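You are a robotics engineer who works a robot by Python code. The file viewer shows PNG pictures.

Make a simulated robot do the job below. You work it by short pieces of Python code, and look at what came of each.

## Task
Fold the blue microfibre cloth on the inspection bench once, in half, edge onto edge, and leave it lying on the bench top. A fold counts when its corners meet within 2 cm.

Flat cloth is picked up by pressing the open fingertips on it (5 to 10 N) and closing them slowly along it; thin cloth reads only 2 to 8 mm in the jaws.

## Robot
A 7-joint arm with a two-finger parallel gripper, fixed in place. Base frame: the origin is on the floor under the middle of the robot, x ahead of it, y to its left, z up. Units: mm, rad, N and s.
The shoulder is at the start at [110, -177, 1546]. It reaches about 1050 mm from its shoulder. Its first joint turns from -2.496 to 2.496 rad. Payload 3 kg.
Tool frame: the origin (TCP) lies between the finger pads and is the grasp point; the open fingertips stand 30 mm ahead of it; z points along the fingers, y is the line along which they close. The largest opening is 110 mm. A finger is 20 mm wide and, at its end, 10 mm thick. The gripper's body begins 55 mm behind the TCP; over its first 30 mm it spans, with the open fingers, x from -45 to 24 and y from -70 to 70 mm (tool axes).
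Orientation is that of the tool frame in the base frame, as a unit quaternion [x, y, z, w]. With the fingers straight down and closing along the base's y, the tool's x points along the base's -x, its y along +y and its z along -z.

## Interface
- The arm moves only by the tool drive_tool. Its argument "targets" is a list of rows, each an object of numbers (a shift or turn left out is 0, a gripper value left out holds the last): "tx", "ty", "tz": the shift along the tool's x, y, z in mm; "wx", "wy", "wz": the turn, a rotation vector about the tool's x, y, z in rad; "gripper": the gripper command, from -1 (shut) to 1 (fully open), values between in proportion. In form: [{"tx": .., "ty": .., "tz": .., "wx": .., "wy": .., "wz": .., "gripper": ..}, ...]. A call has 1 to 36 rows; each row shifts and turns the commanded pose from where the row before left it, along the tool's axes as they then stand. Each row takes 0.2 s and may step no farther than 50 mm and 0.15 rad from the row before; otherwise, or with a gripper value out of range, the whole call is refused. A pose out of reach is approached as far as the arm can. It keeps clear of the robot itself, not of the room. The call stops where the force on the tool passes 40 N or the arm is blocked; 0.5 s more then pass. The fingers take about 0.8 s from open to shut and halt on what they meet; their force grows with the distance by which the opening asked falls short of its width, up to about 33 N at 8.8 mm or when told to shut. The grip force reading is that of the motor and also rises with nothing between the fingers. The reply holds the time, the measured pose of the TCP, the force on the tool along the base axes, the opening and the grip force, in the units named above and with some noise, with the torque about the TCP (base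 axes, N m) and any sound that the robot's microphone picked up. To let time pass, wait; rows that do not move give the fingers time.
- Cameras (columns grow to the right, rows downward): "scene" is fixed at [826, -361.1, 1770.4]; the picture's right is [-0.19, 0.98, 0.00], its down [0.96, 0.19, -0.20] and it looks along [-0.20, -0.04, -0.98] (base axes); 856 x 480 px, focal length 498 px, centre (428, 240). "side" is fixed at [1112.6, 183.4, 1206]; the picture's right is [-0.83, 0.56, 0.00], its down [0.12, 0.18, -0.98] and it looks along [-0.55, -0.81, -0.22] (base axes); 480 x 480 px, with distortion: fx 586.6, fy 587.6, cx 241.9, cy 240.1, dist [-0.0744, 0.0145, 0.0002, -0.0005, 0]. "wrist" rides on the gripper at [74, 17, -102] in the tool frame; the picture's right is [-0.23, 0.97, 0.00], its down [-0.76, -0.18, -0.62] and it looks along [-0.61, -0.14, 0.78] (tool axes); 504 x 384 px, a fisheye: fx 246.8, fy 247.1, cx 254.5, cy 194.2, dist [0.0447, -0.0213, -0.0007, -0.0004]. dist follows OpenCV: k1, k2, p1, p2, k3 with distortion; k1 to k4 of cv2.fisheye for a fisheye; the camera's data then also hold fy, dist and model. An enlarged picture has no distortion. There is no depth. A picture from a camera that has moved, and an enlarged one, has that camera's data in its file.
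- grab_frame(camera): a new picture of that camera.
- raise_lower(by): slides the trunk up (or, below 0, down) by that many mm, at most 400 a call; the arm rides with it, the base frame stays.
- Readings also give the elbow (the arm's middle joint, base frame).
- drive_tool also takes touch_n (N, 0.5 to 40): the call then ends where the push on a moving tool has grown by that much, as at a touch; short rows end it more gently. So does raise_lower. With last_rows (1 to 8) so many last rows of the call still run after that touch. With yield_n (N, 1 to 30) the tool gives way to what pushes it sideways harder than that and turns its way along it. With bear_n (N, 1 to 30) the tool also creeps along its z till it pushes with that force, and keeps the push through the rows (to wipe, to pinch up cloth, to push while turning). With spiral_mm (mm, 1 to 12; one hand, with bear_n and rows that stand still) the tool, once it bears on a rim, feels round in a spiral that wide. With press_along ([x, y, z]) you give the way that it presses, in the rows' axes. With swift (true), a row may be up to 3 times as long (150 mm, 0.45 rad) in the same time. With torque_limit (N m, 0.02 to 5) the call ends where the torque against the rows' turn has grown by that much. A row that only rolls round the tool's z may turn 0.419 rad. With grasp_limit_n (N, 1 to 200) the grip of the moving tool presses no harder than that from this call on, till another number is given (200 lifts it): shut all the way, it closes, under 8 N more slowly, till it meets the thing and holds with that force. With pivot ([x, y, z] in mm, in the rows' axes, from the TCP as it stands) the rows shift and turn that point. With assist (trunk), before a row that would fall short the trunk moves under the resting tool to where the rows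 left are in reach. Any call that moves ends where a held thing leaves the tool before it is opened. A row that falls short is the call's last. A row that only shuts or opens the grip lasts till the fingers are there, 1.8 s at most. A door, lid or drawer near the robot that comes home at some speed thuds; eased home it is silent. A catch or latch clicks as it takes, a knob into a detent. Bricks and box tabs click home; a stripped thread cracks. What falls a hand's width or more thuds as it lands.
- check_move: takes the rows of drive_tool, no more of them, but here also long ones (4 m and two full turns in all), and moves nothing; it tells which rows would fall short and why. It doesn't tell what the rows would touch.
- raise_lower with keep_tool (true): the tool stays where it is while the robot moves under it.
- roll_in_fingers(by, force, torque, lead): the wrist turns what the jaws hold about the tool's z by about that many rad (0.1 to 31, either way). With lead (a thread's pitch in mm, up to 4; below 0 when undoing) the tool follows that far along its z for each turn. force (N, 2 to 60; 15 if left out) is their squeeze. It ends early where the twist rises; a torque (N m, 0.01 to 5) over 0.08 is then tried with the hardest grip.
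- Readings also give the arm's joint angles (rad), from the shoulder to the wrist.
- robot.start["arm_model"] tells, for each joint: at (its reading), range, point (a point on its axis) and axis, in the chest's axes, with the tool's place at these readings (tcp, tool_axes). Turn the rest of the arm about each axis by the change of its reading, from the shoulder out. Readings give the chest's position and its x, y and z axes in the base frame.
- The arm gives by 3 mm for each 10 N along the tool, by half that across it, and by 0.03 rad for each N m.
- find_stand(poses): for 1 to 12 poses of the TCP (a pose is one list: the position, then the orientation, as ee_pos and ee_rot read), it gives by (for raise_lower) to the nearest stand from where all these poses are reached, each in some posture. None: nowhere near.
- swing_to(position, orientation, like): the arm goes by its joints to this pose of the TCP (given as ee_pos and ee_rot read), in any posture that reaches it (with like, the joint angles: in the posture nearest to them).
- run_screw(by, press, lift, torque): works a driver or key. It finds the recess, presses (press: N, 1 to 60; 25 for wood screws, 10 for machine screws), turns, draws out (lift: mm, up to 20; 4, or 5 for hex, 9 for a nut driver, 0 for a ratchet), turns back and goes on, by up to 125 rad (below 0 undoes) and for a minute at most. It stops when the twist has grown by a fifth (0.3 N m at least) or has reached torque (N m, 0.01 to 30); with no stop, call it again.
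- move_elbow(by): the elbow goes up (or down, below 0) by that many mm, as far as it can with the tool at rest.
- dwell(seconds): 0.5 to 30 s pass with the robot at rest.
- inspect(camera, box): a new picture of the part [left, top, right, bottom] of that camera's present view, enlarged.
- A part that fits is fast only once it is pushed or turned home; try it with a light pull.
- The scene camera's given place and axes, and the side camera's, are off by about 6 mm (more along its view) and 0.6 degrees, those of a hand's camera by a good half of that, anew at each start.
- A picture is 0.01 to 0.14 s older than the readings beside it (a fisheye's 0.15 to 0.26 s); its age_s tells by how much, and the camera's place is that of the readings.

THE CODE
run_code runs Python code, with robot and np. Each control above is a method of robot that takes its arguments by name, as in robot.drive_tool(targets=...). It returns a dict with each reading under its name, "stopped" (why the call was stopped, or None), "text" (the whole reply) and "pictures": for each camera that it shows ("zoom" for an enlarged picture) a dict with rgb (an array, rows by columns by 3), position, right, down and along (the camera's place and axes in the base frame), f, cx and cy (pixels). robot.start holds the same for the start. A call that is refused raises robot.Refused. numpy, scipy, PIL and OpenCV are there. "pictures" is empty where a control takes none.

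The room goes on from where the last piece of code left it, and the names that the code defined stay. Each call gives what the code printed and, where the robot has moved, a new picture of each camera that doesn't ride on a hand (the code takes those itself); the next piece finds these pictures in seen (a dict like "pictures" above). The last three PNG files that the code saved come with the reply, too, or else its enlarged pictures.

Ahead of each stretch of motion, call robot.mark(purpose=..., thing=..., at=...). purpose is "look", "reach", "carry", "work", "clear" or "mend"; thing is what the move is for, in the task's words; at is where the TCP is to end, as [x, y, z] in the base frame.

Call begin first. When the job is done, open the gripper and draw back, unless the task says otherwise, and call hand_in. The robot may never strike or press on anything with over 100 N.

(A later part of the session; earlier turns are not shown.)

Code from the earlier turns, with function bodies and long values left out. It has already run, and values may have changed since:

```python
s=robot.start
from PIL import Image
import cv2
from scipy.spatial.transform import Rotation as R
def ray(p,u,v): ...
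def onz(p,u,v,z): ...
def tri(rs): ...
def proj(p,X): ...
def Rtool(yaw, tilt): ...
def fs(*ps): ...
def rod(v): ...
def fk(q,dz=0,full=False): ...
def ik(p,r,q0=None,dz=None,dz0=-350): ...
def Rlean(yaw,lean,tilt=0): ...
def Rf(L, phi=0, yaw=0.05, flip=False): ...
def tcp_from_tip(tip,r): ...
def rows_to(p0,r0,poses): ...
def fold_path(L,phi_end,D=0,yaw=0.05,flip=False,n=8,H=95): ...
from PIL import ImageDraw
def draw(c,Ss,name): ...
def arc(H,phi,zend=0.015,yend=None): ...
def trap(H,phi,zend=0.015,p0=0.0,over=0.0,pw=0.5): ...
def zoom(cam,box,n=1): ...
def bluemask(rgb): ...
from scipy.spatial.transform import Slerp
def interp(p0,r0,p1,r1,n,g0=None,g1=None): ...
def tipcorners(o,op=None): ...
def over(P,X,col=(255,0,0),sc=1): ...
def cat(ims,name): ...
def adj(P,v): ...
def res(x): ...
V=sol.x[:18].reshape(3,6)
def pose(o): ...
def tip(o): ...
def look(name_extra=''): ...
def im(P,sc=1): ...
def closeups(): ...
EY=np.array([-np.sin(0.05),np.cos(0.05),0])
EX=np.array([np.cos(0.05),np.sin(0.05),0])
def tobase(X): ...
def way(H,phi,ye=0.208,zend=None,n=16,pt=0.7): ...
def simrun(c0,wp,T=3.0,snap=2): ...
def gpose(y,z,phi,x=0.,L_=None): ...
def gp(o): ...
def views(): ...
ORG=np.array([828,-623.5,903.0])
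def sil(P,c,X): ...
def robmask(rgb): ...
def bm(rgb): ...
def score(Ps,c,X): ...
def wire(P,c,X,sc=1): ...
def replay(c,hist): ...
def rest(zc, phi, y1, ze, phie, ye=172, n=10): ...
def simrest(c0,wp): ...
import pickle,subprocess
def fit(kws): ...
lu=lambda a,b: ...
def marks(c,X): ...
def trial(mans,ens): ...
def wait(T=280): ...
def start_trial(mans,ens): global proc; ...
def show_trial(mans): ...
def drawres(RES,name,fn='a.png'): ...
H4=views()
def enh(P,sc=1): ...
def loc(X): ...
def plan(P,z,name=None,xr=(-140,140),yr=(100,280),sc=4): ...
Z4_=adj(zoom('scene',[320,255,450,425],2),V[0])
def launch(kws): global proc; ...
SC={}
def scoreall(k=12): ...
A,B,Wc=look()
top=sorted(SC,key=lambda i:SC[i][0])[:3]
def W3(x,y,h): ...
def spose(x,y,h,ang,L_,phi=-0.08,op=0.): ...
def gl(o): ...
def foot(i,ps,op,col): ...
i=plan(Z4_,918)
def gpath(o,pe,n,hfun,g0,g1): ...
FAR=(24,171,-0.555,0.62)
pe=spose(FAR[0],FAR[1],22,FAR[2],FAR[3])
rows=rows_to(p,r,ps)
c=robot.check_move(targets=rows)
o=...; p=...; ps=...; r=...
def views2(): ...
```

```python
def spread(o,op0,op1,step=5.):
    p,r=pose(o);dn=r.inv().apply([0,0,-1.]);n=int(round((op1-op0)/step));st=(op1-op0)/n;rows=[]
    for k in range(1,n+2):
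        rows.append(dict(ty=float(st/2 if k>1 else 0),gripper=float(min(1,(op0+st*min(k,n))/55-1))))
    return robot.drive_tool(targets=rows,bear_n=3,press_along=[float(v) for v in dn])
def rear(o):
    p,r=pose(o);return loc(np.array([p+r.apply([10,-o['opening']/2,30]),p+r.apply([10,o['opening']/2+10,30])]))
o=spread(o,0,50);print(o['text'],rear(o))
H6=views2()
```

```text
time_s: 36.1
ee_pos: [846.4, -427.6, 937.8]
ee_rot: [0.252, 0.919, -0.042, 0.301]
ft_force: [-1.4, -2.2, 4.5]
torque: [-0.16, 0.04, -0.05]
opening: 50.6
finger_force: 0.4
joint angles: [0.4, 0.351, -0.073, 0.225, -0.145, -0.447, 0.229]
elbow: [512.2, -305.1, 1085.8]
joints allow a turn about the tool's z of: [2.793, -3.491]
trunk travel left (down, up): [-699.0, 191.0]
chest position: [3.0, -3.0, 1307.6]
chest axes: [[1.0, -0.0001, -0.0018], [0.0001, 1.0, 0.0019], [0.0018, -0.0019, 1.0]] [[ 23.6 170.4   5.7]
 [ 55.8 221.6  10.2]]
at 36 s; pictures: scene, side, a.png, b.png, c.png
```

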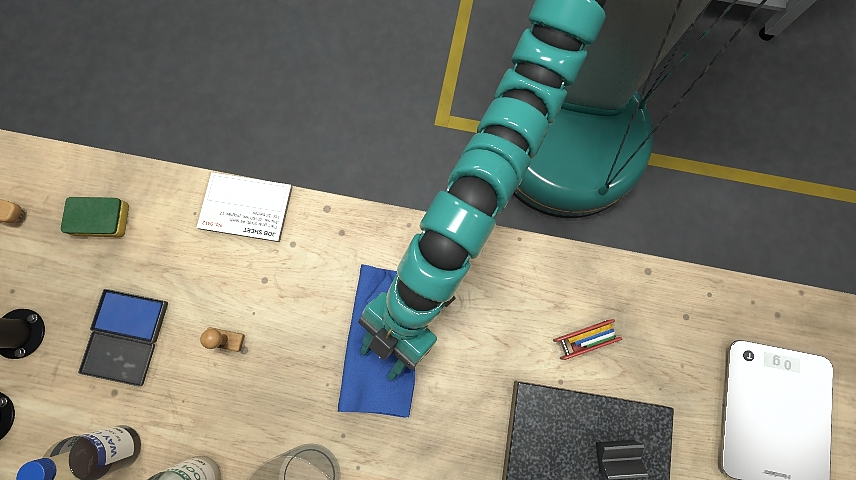

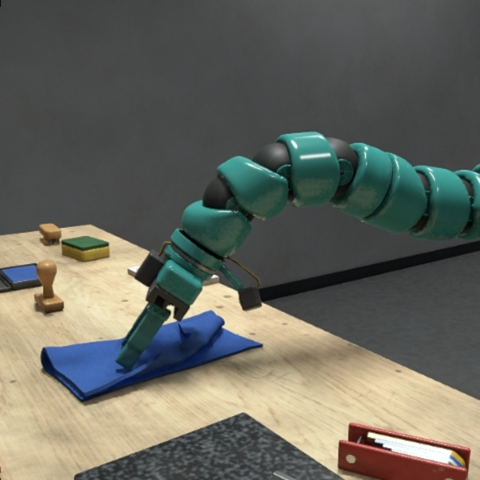

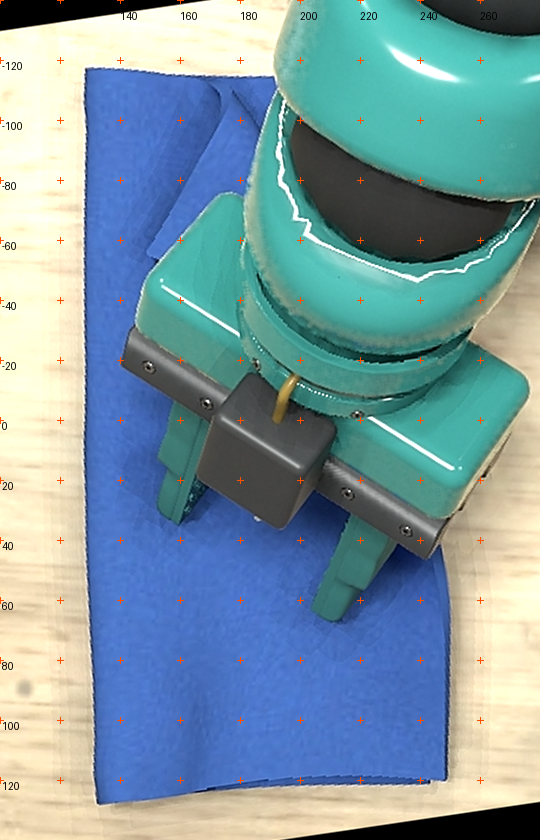

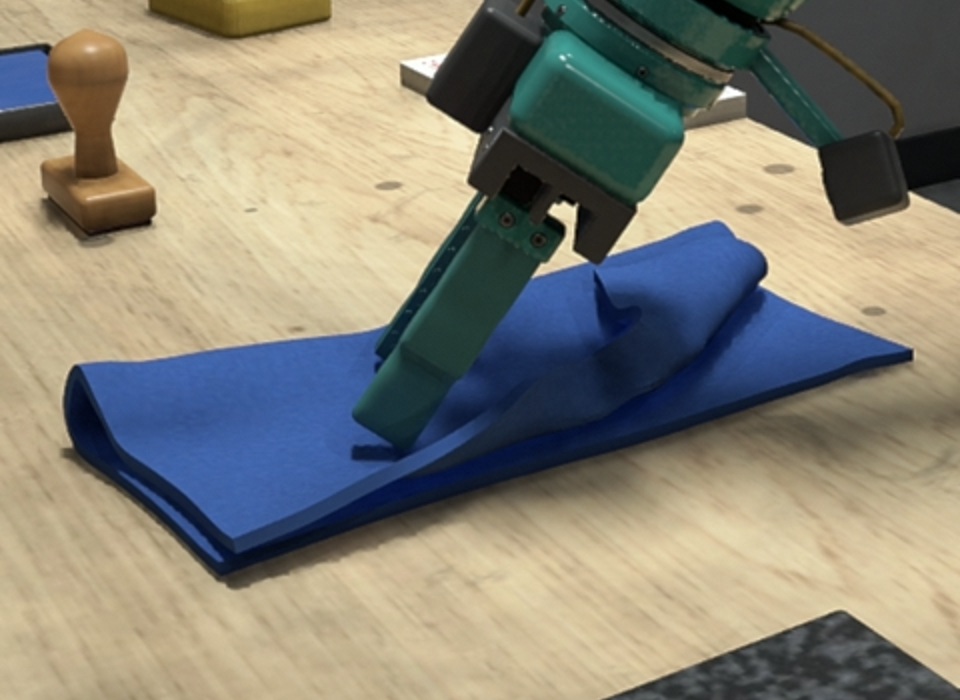

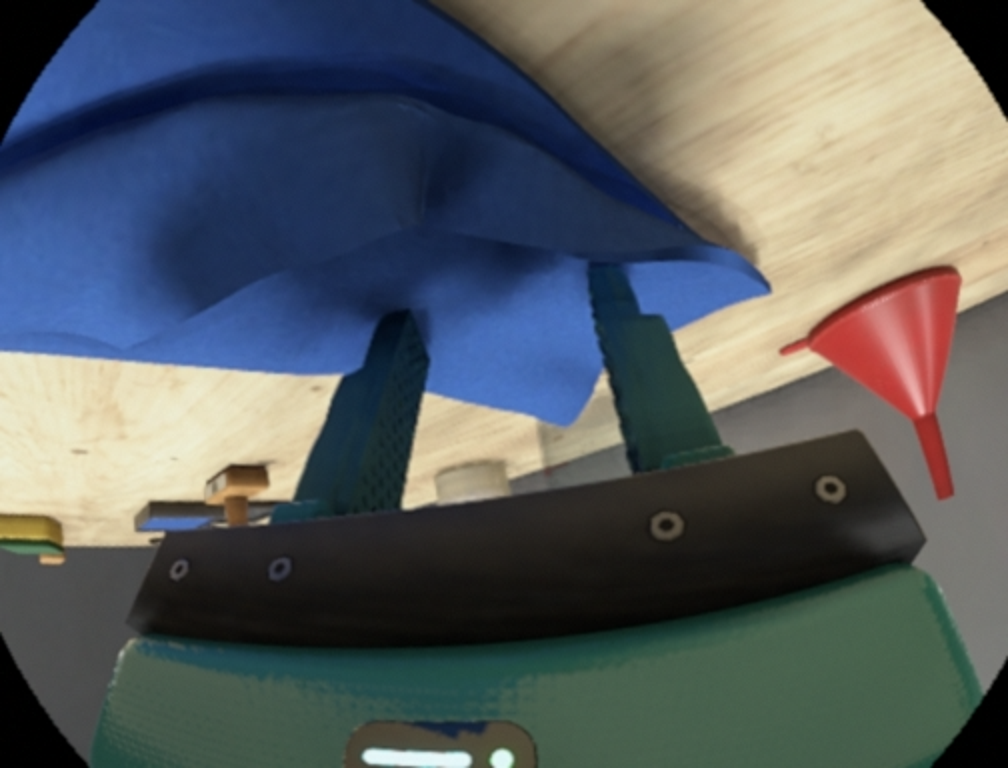

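```python
NEAR=(-20,172,0.55,0.72)
robot.mark(purpose='mend',thing='turned-back near corner of the blue microfibre cloth',at=[float(v) for v in spose(NEAR[0],NEAR[1],8,NEAR[2],NEAR[3],op=50)[0]])
p,r=pose(o);pe=spose(NEAR[0],NEAR[1],20,NEAR[2],NEAR[3])
ga=p+r.apply([10,0,30]);gb=pe[0]+pe[1].apply([10,0,30]);sl=Slerp([0,1],R.concatenate([r,pe[1]]))
us=[0,0.02,0.08,0.18,0.30,0.42,0.54,0.66,0.78,0.89,0.96,1,1]
hs=[17,29,39,45,48,49,49,48,45,40,34,27,20]
ops=[50,50,42,32,22,12,0,0,0,0,0,0,0]
ps=[]
for u,h,op in zip(us,hs,ops):
    g=ga+(gb-ga)*u;g[2]=900+h;rr=sl(u);ps.append((g-rr.apply([10,0,30]),rr,op/55-1))
rows=rows_to(p,r,ps);print(max(np.linalg.norm([k['wx'],k['wy'],k['wz']]) for k in rows))
c=robot.check_move(targets=rows_to(p,r,ps+[spose(NEAR[0],NEAR[1],-8,NEAR[2],NEAR[3]),spose(NEAR[0],NEAR[1],0,NEAR[2],NEAR[3],op=90)]));print(c['text'])
if c['text'].startswith('every'):
    o=robot.drive_tool(targets=rows);print(o['stopped'],o['ft_force'],o['elbow'],gl(o))
    if o['stopped'] is None and 'out of reach' not in o['text']:
        p,r=pose(o);h0=gl(o)[2]
        ps=[spose(NEAR[0],NEAR[1],h,NEAR[2],NEAR[3]) for h in np.linspace(h0,2,8)[1:]]
        o=robot.drive_tool(targets=rows_to(p,r,ps),touch_n=2.5);print(o['text'],gl(o))
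H7=views2()
```

```text
0.13295940739606535
every row is in reach
None [0.0, -0.1, 0.0] [473.7, -463.1, 1146.6] [-19.7 171.4  18.3]
time_s: 41.3
ee_pos: [791.2, -462.4, 934.3]
ee_rot: [-0.263, 0.896, 0.143, 0.328]
ft_force: [0.0, -0.7, 2.0]
torque: [0.06, -0.03, -0.01]
opening: 0.2
finger_force: 24.4
joint angles: [0.796, 0.459, -0.105, 0.04, 0.675, -0.45, -1.253]
elbow: [475.5, -462.1, 1149.3]
joints allow a turn about the tool's z of: [4.363, -1.745]
trunk travel left (down, up): [-699.0, 191.0]
chest position: [3.2, -3.8, 1306.3]
chest axes: [[1.0, 0.0, -0.0018], [0.0, 1.0, 0.0026], [0.0018, -0.0026, 1.0]]
stopped in row 7: the force on the tool changed by as much as was asked; the commanded pose now lies on the row's line, as far along as the tool got [-19.3 171.4   5.4]
at 41 s; pictures: scene, side, a.png, b.png, c.png
```

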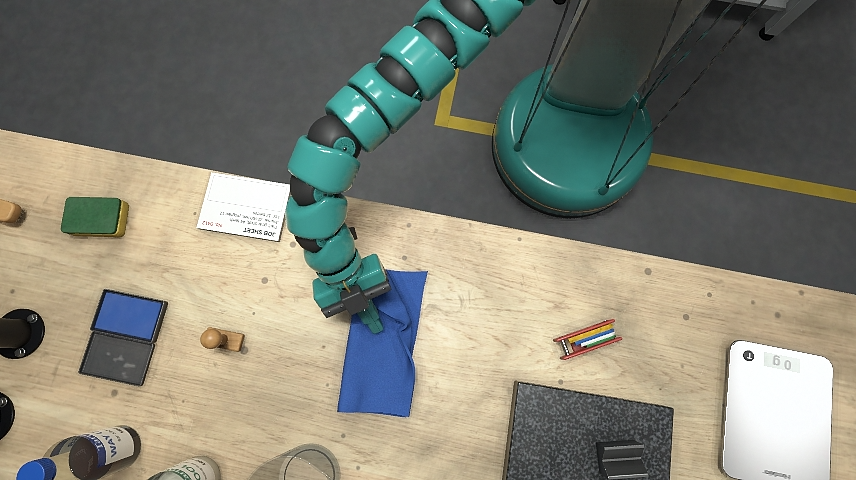

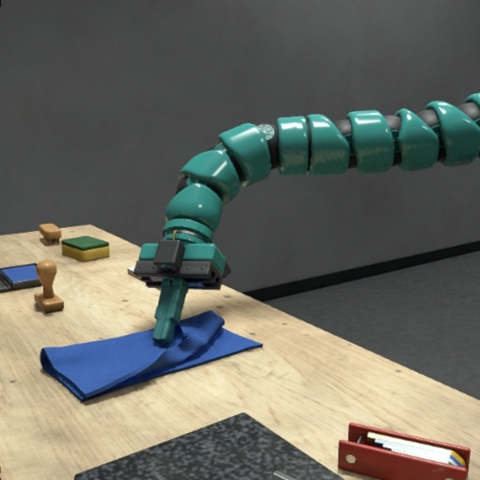

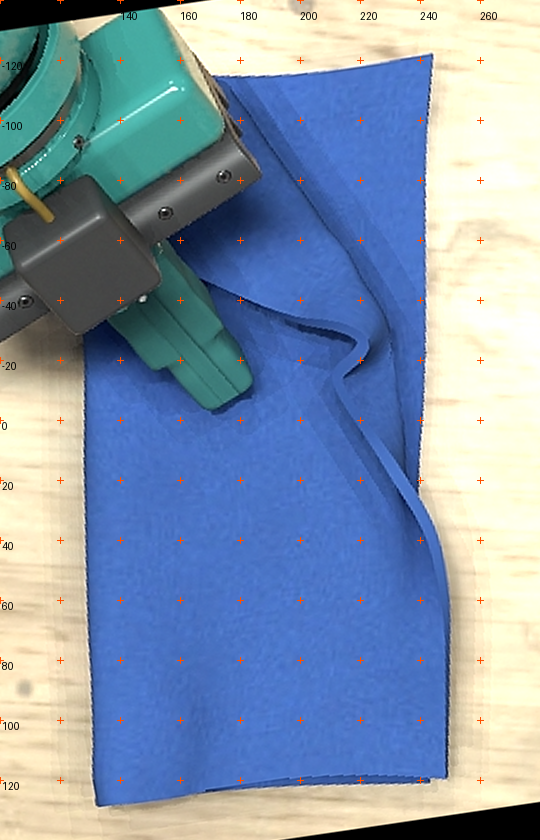

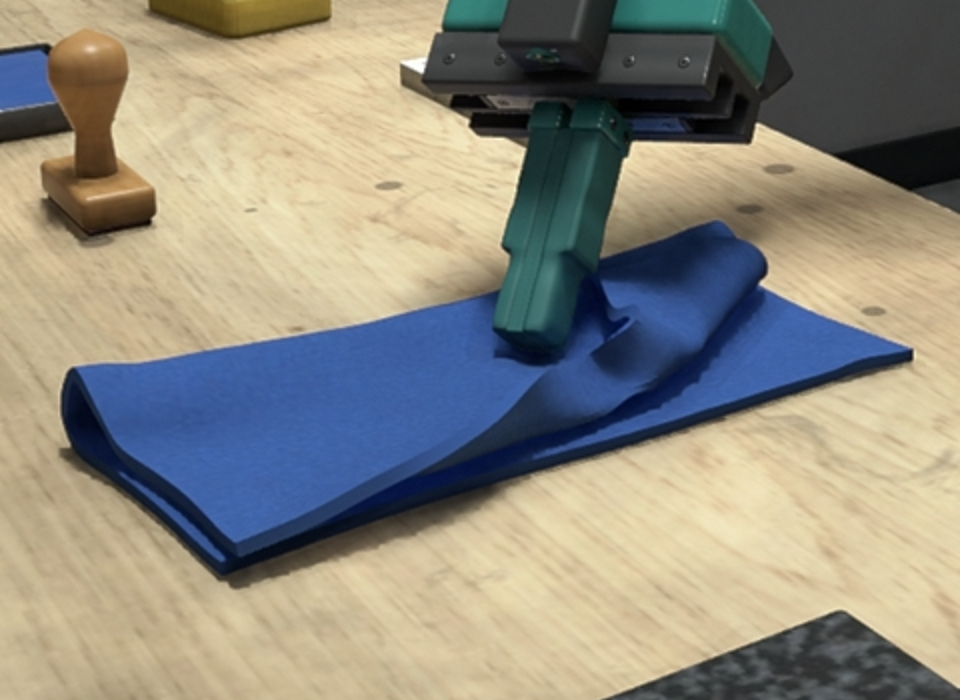

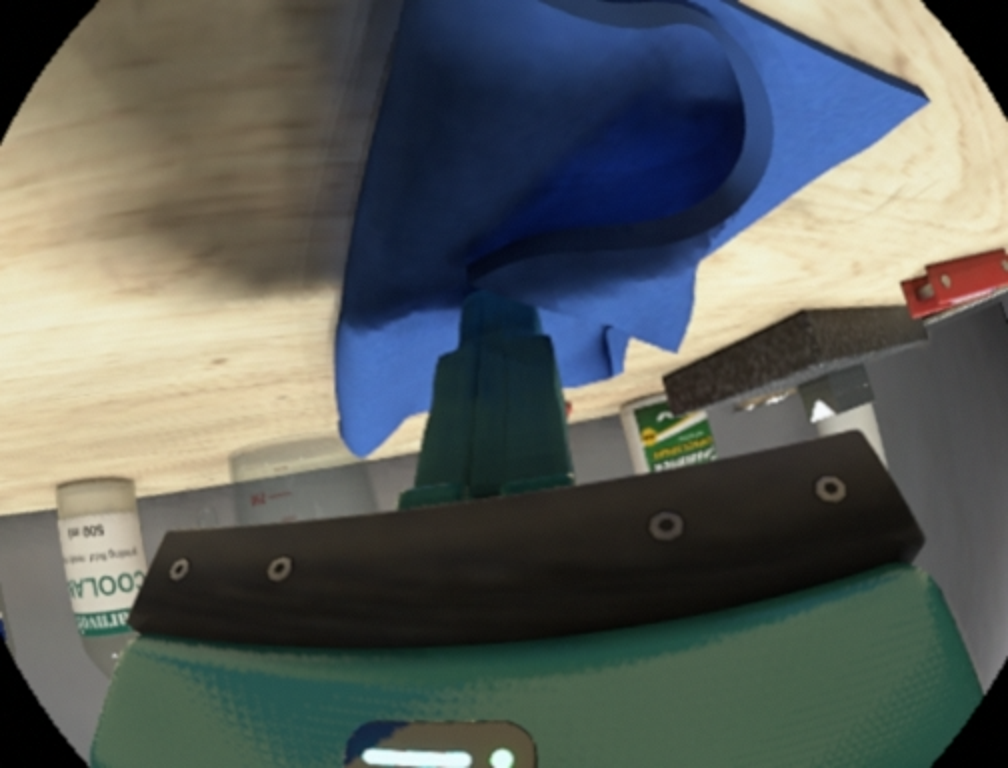

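```python
o=spread(o,0,55);print(o['text'],rear(o))
H8=views2()
```

```text
time_s: 44.5
ee_pos: [775.3, -440.8, 935.9]
ee_rot: [-0.263, 0.897, 0.139, 0.328]
ft_force: [0.5, -1.4, 2.9]
torque: [-0.07, -0.08, -0.05]
opening: 54.9
finger_force: 0.1
joint angles: [0.834, 0.375, -0.145, 0.169, 0.564, -0.524, -1.084]
elbow: [458.2, -439.3, 1098.3]
joints allow a turn about the tool's z of: [4.538, -1.92]
trunk travel left (down, up): [-699.0, 191.0]
chest position: [3.1, -3.7, 1306.3]
chest axes: [[1.0, 0.0, -0.0018], [0.0, 1.0, 0.0025], [0.0018, -0.0025, 1.0]] [[-19.8 170.2   4.8]
 [-53.6 225.3   9.8]]
at 44 s; pictures: scene, side, a.png, b.png, c.png
```

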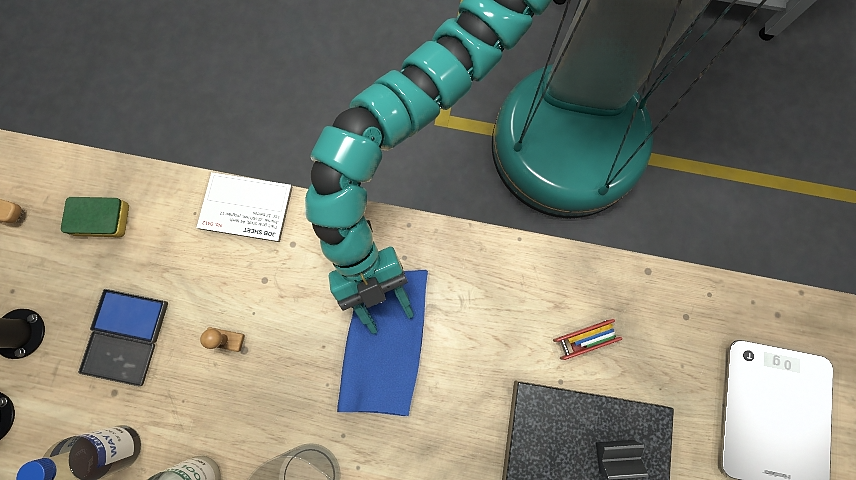

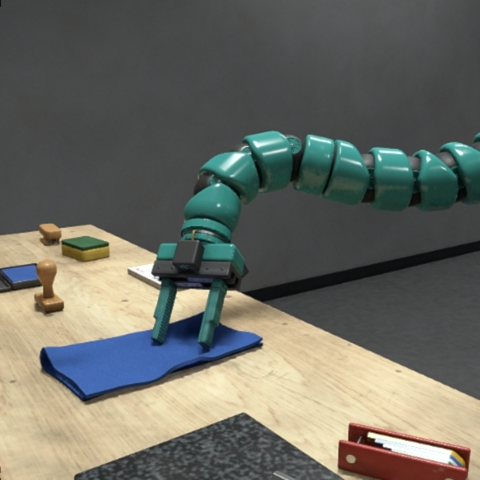

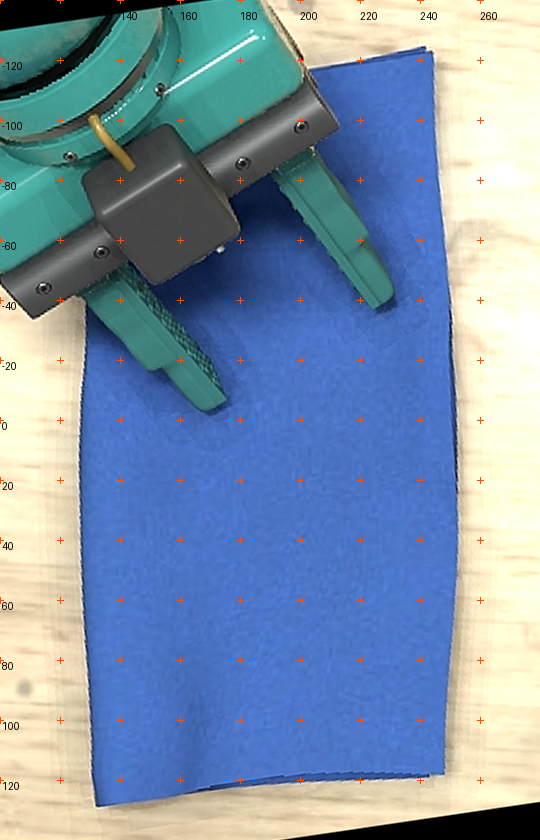

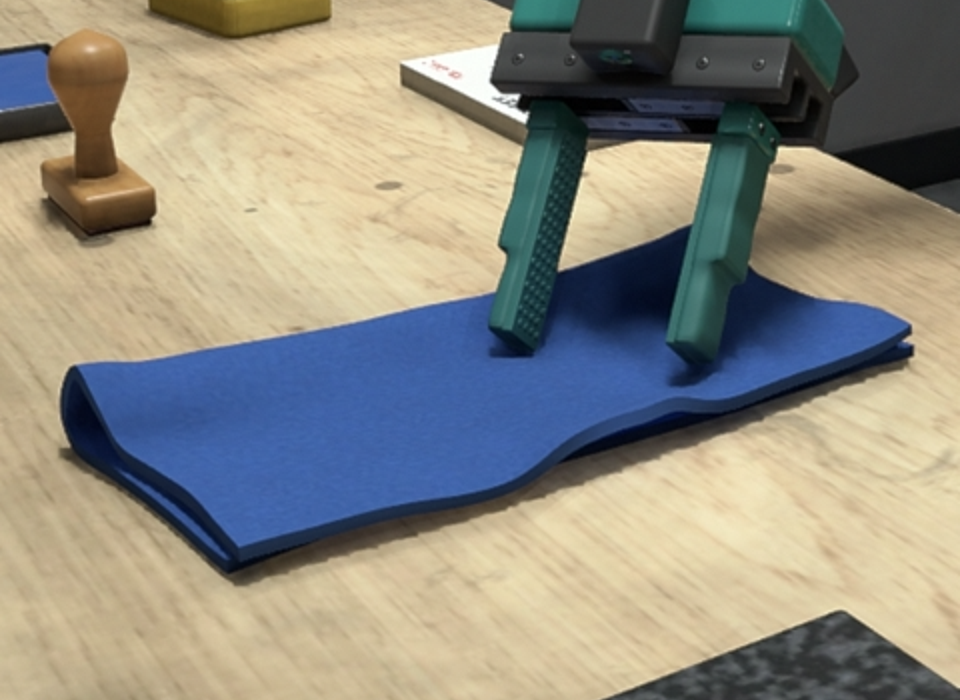

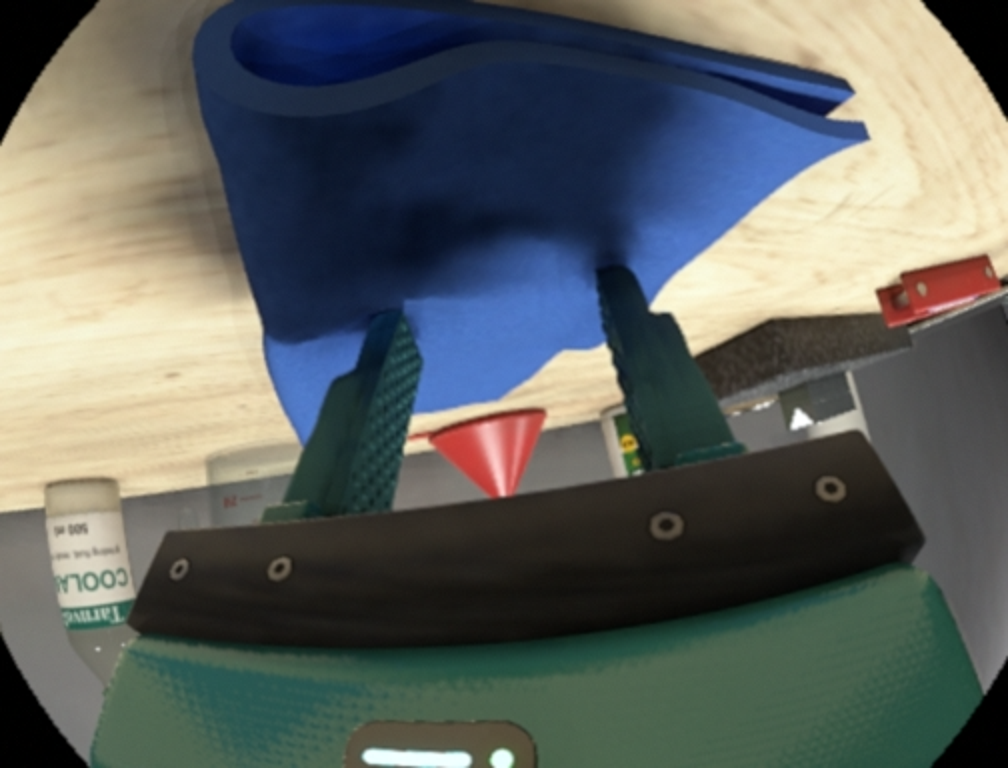

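```python
p,r=pose(o)
offs=[(0,0,10),(-2,0,26),(-12,-2,48),(-32,-5,72),(-60,-9,93),(-90,-13,109),(-115,-16,119),(-130,-18,124)]
ops=[55,55,62,74,86,98,110,110]
ps=[(p+np.array(d,float),r,op/55-1) for d,op in zip(offs,ops)]
robot.mark(purpose='clear',thing='blue microfibre cloth',at=[float(v) for v in ps[-1][0]])
rows=rows_to(p,r,ps);c=robot.check_move(targets=rows);print(c['text'])
if c['text'].startswith('every'):
    o=robot.drive_tool(targets=rows);print(o['text'])
    F=adj(zoom('scene',[320,255,450,425],2),V[0]);plan(F,908,'a.png')
    E1=adj(zoom('scene',[395,255,445,295],2),V[0]);E2=adj(zoom('scene',[380,390,430,430],2),V[0])
    E3=adj(zoom('side',[215,305,295,385],2),V[1]);E4=adj(zoom('side',[35,330,115,410],2),V[1])
    cat([im(E1),im(E2)],'b.png');cat([im(E3),im(E4),im(zoom('side',[25,250,275,420]))],'c.png')
```

```text
every row is in reach
time_s: 47.9
ee_pos: [645.2, -457.8, 1058.8]
ee_rot: [-0.264, 0.896, 0.141, 0.328]
ft_force: [0.3, -0.5, -0.2]
torque: [0.01, -0.02, 0.03]
opening: 109.9
finger_force: 0.1
joint angles: [0.59, 0.314, 0.267, 0.367, 1.299, -0.686, -0.707]
elbow: [356.7, -488.1, 1112.8]
joints allow a turn about the tool's z of: [3.84, -2.269]
trunk travel left (down, up): [-699.0, 191.0]
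chest position: [2.6, -4.2, 1306.7]
chest axes: [[1.0, -0.0003, -0.0014], [0.0003, 1.0, 0.0027], [0.0014, -0.0027, 1.0]]
at 48 s; pictures: scene, side, a.png, b.png, c.png
```

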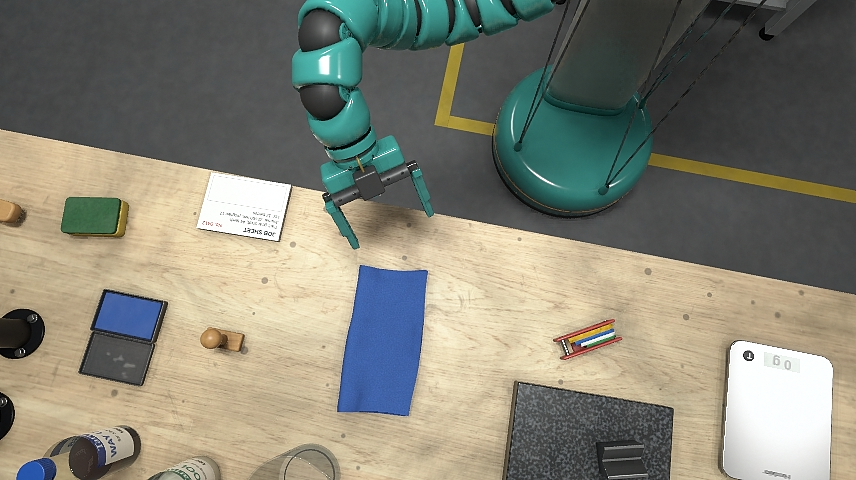

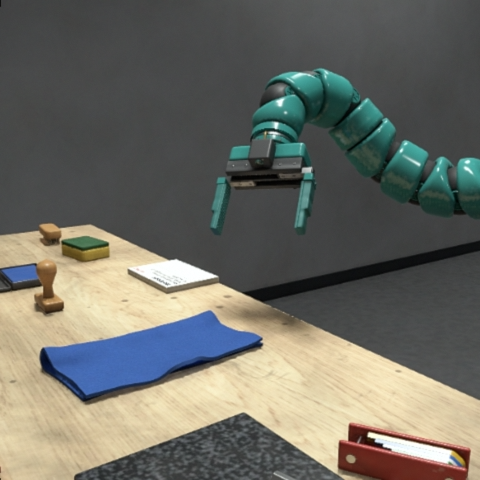

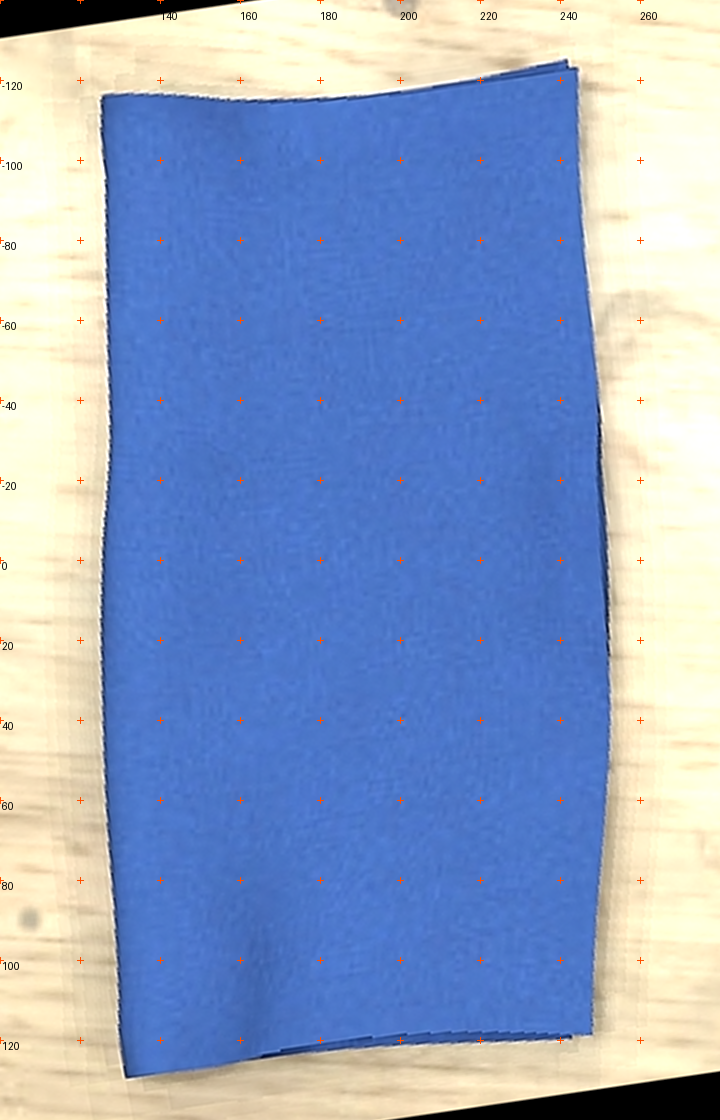

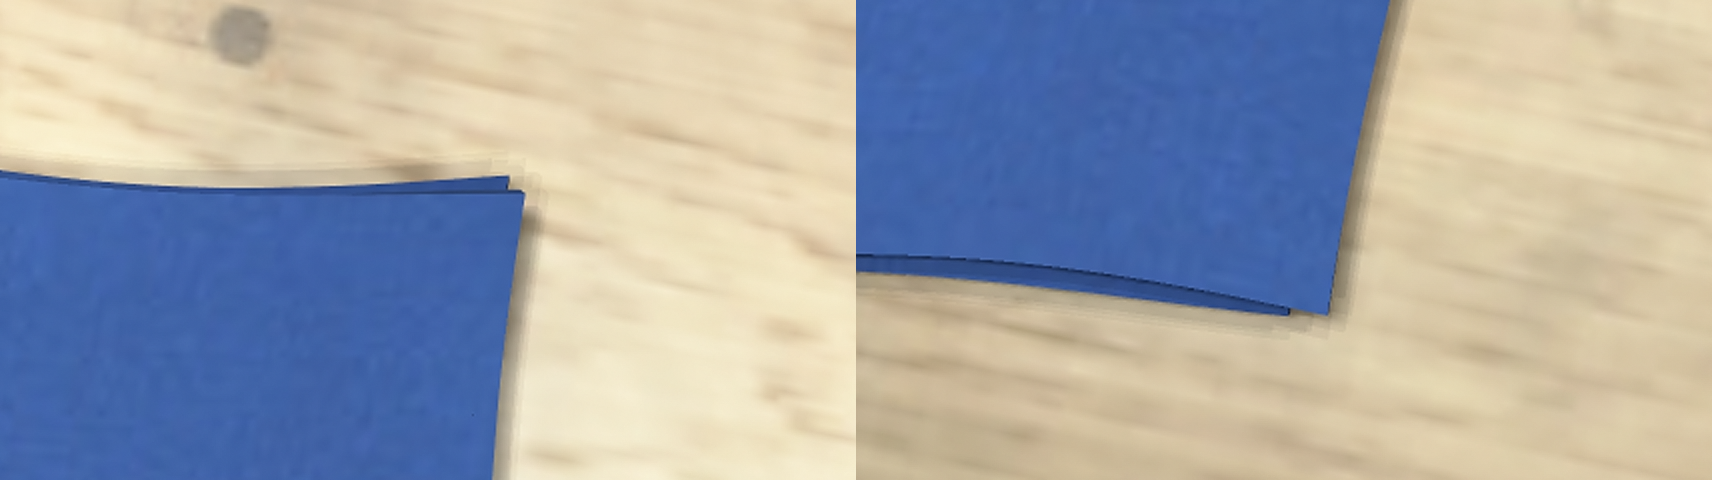

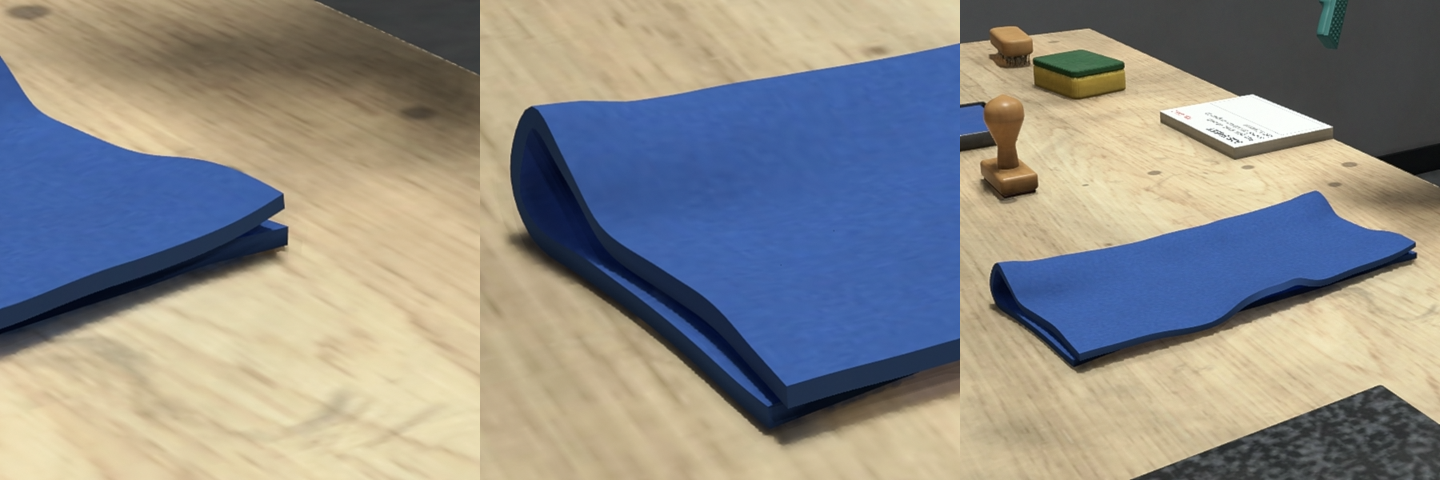

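```python
nt=tri([ray(E1,524,193),ray(E3,283,194)])[0];nb=tri([ray(E1,509,177),ray(E3,288,228)])[0]
ft=tri([ray(E2,473,314),ray(E4,307,386)])[0];fb=tri([ray(E2,434,316),ray(E4,293,408)])[0]
print('near pair',nt,nb,round(np.linalg.norm(nt-nb),1));print('far pair',ft,fb,round(np.linalg.norm(ft-fb),1))
F2=adj(zoom('scene',[320,255,450,425],2),V[0]);print('cloth pixels changed since drawing back',int((bluemask(F2['rgb'])!=bluemask(F['rgb'])).sum()))
now=robot.grab_frame(camera='scene')['pictures']['scene']['rgb'].astype(float)
d=np.abs(cv2.GaussianBlur(now,(0,0),1)-cv2.GaussianBlur(s['pictures']['scene']['rgb'].astype(float),(0,0),1)).max(2)
Image.fromarray(np.clip(d*4,0,255).astype(np.uint8)).save('a.png')
```

```text
near pair [ 694.1 -385.3  914.3] [ 690.7 -388.1  904.7] 10.6
far pair [ 933.9 -369.5  910.9] [ 935.5 -374.5  904.9] 8.0
cloth pixels changed since drawing back 19
at 48 s; pictures: a.png
```

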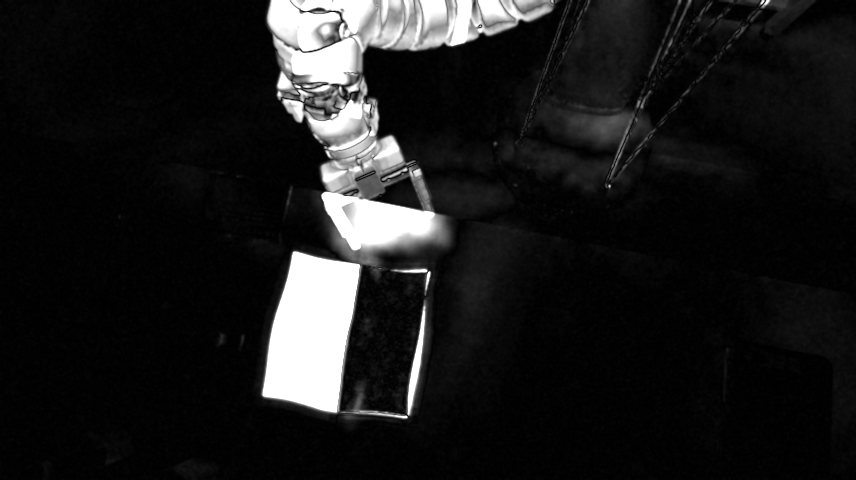

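Request:
hand_in()

```text
Handed in.
```

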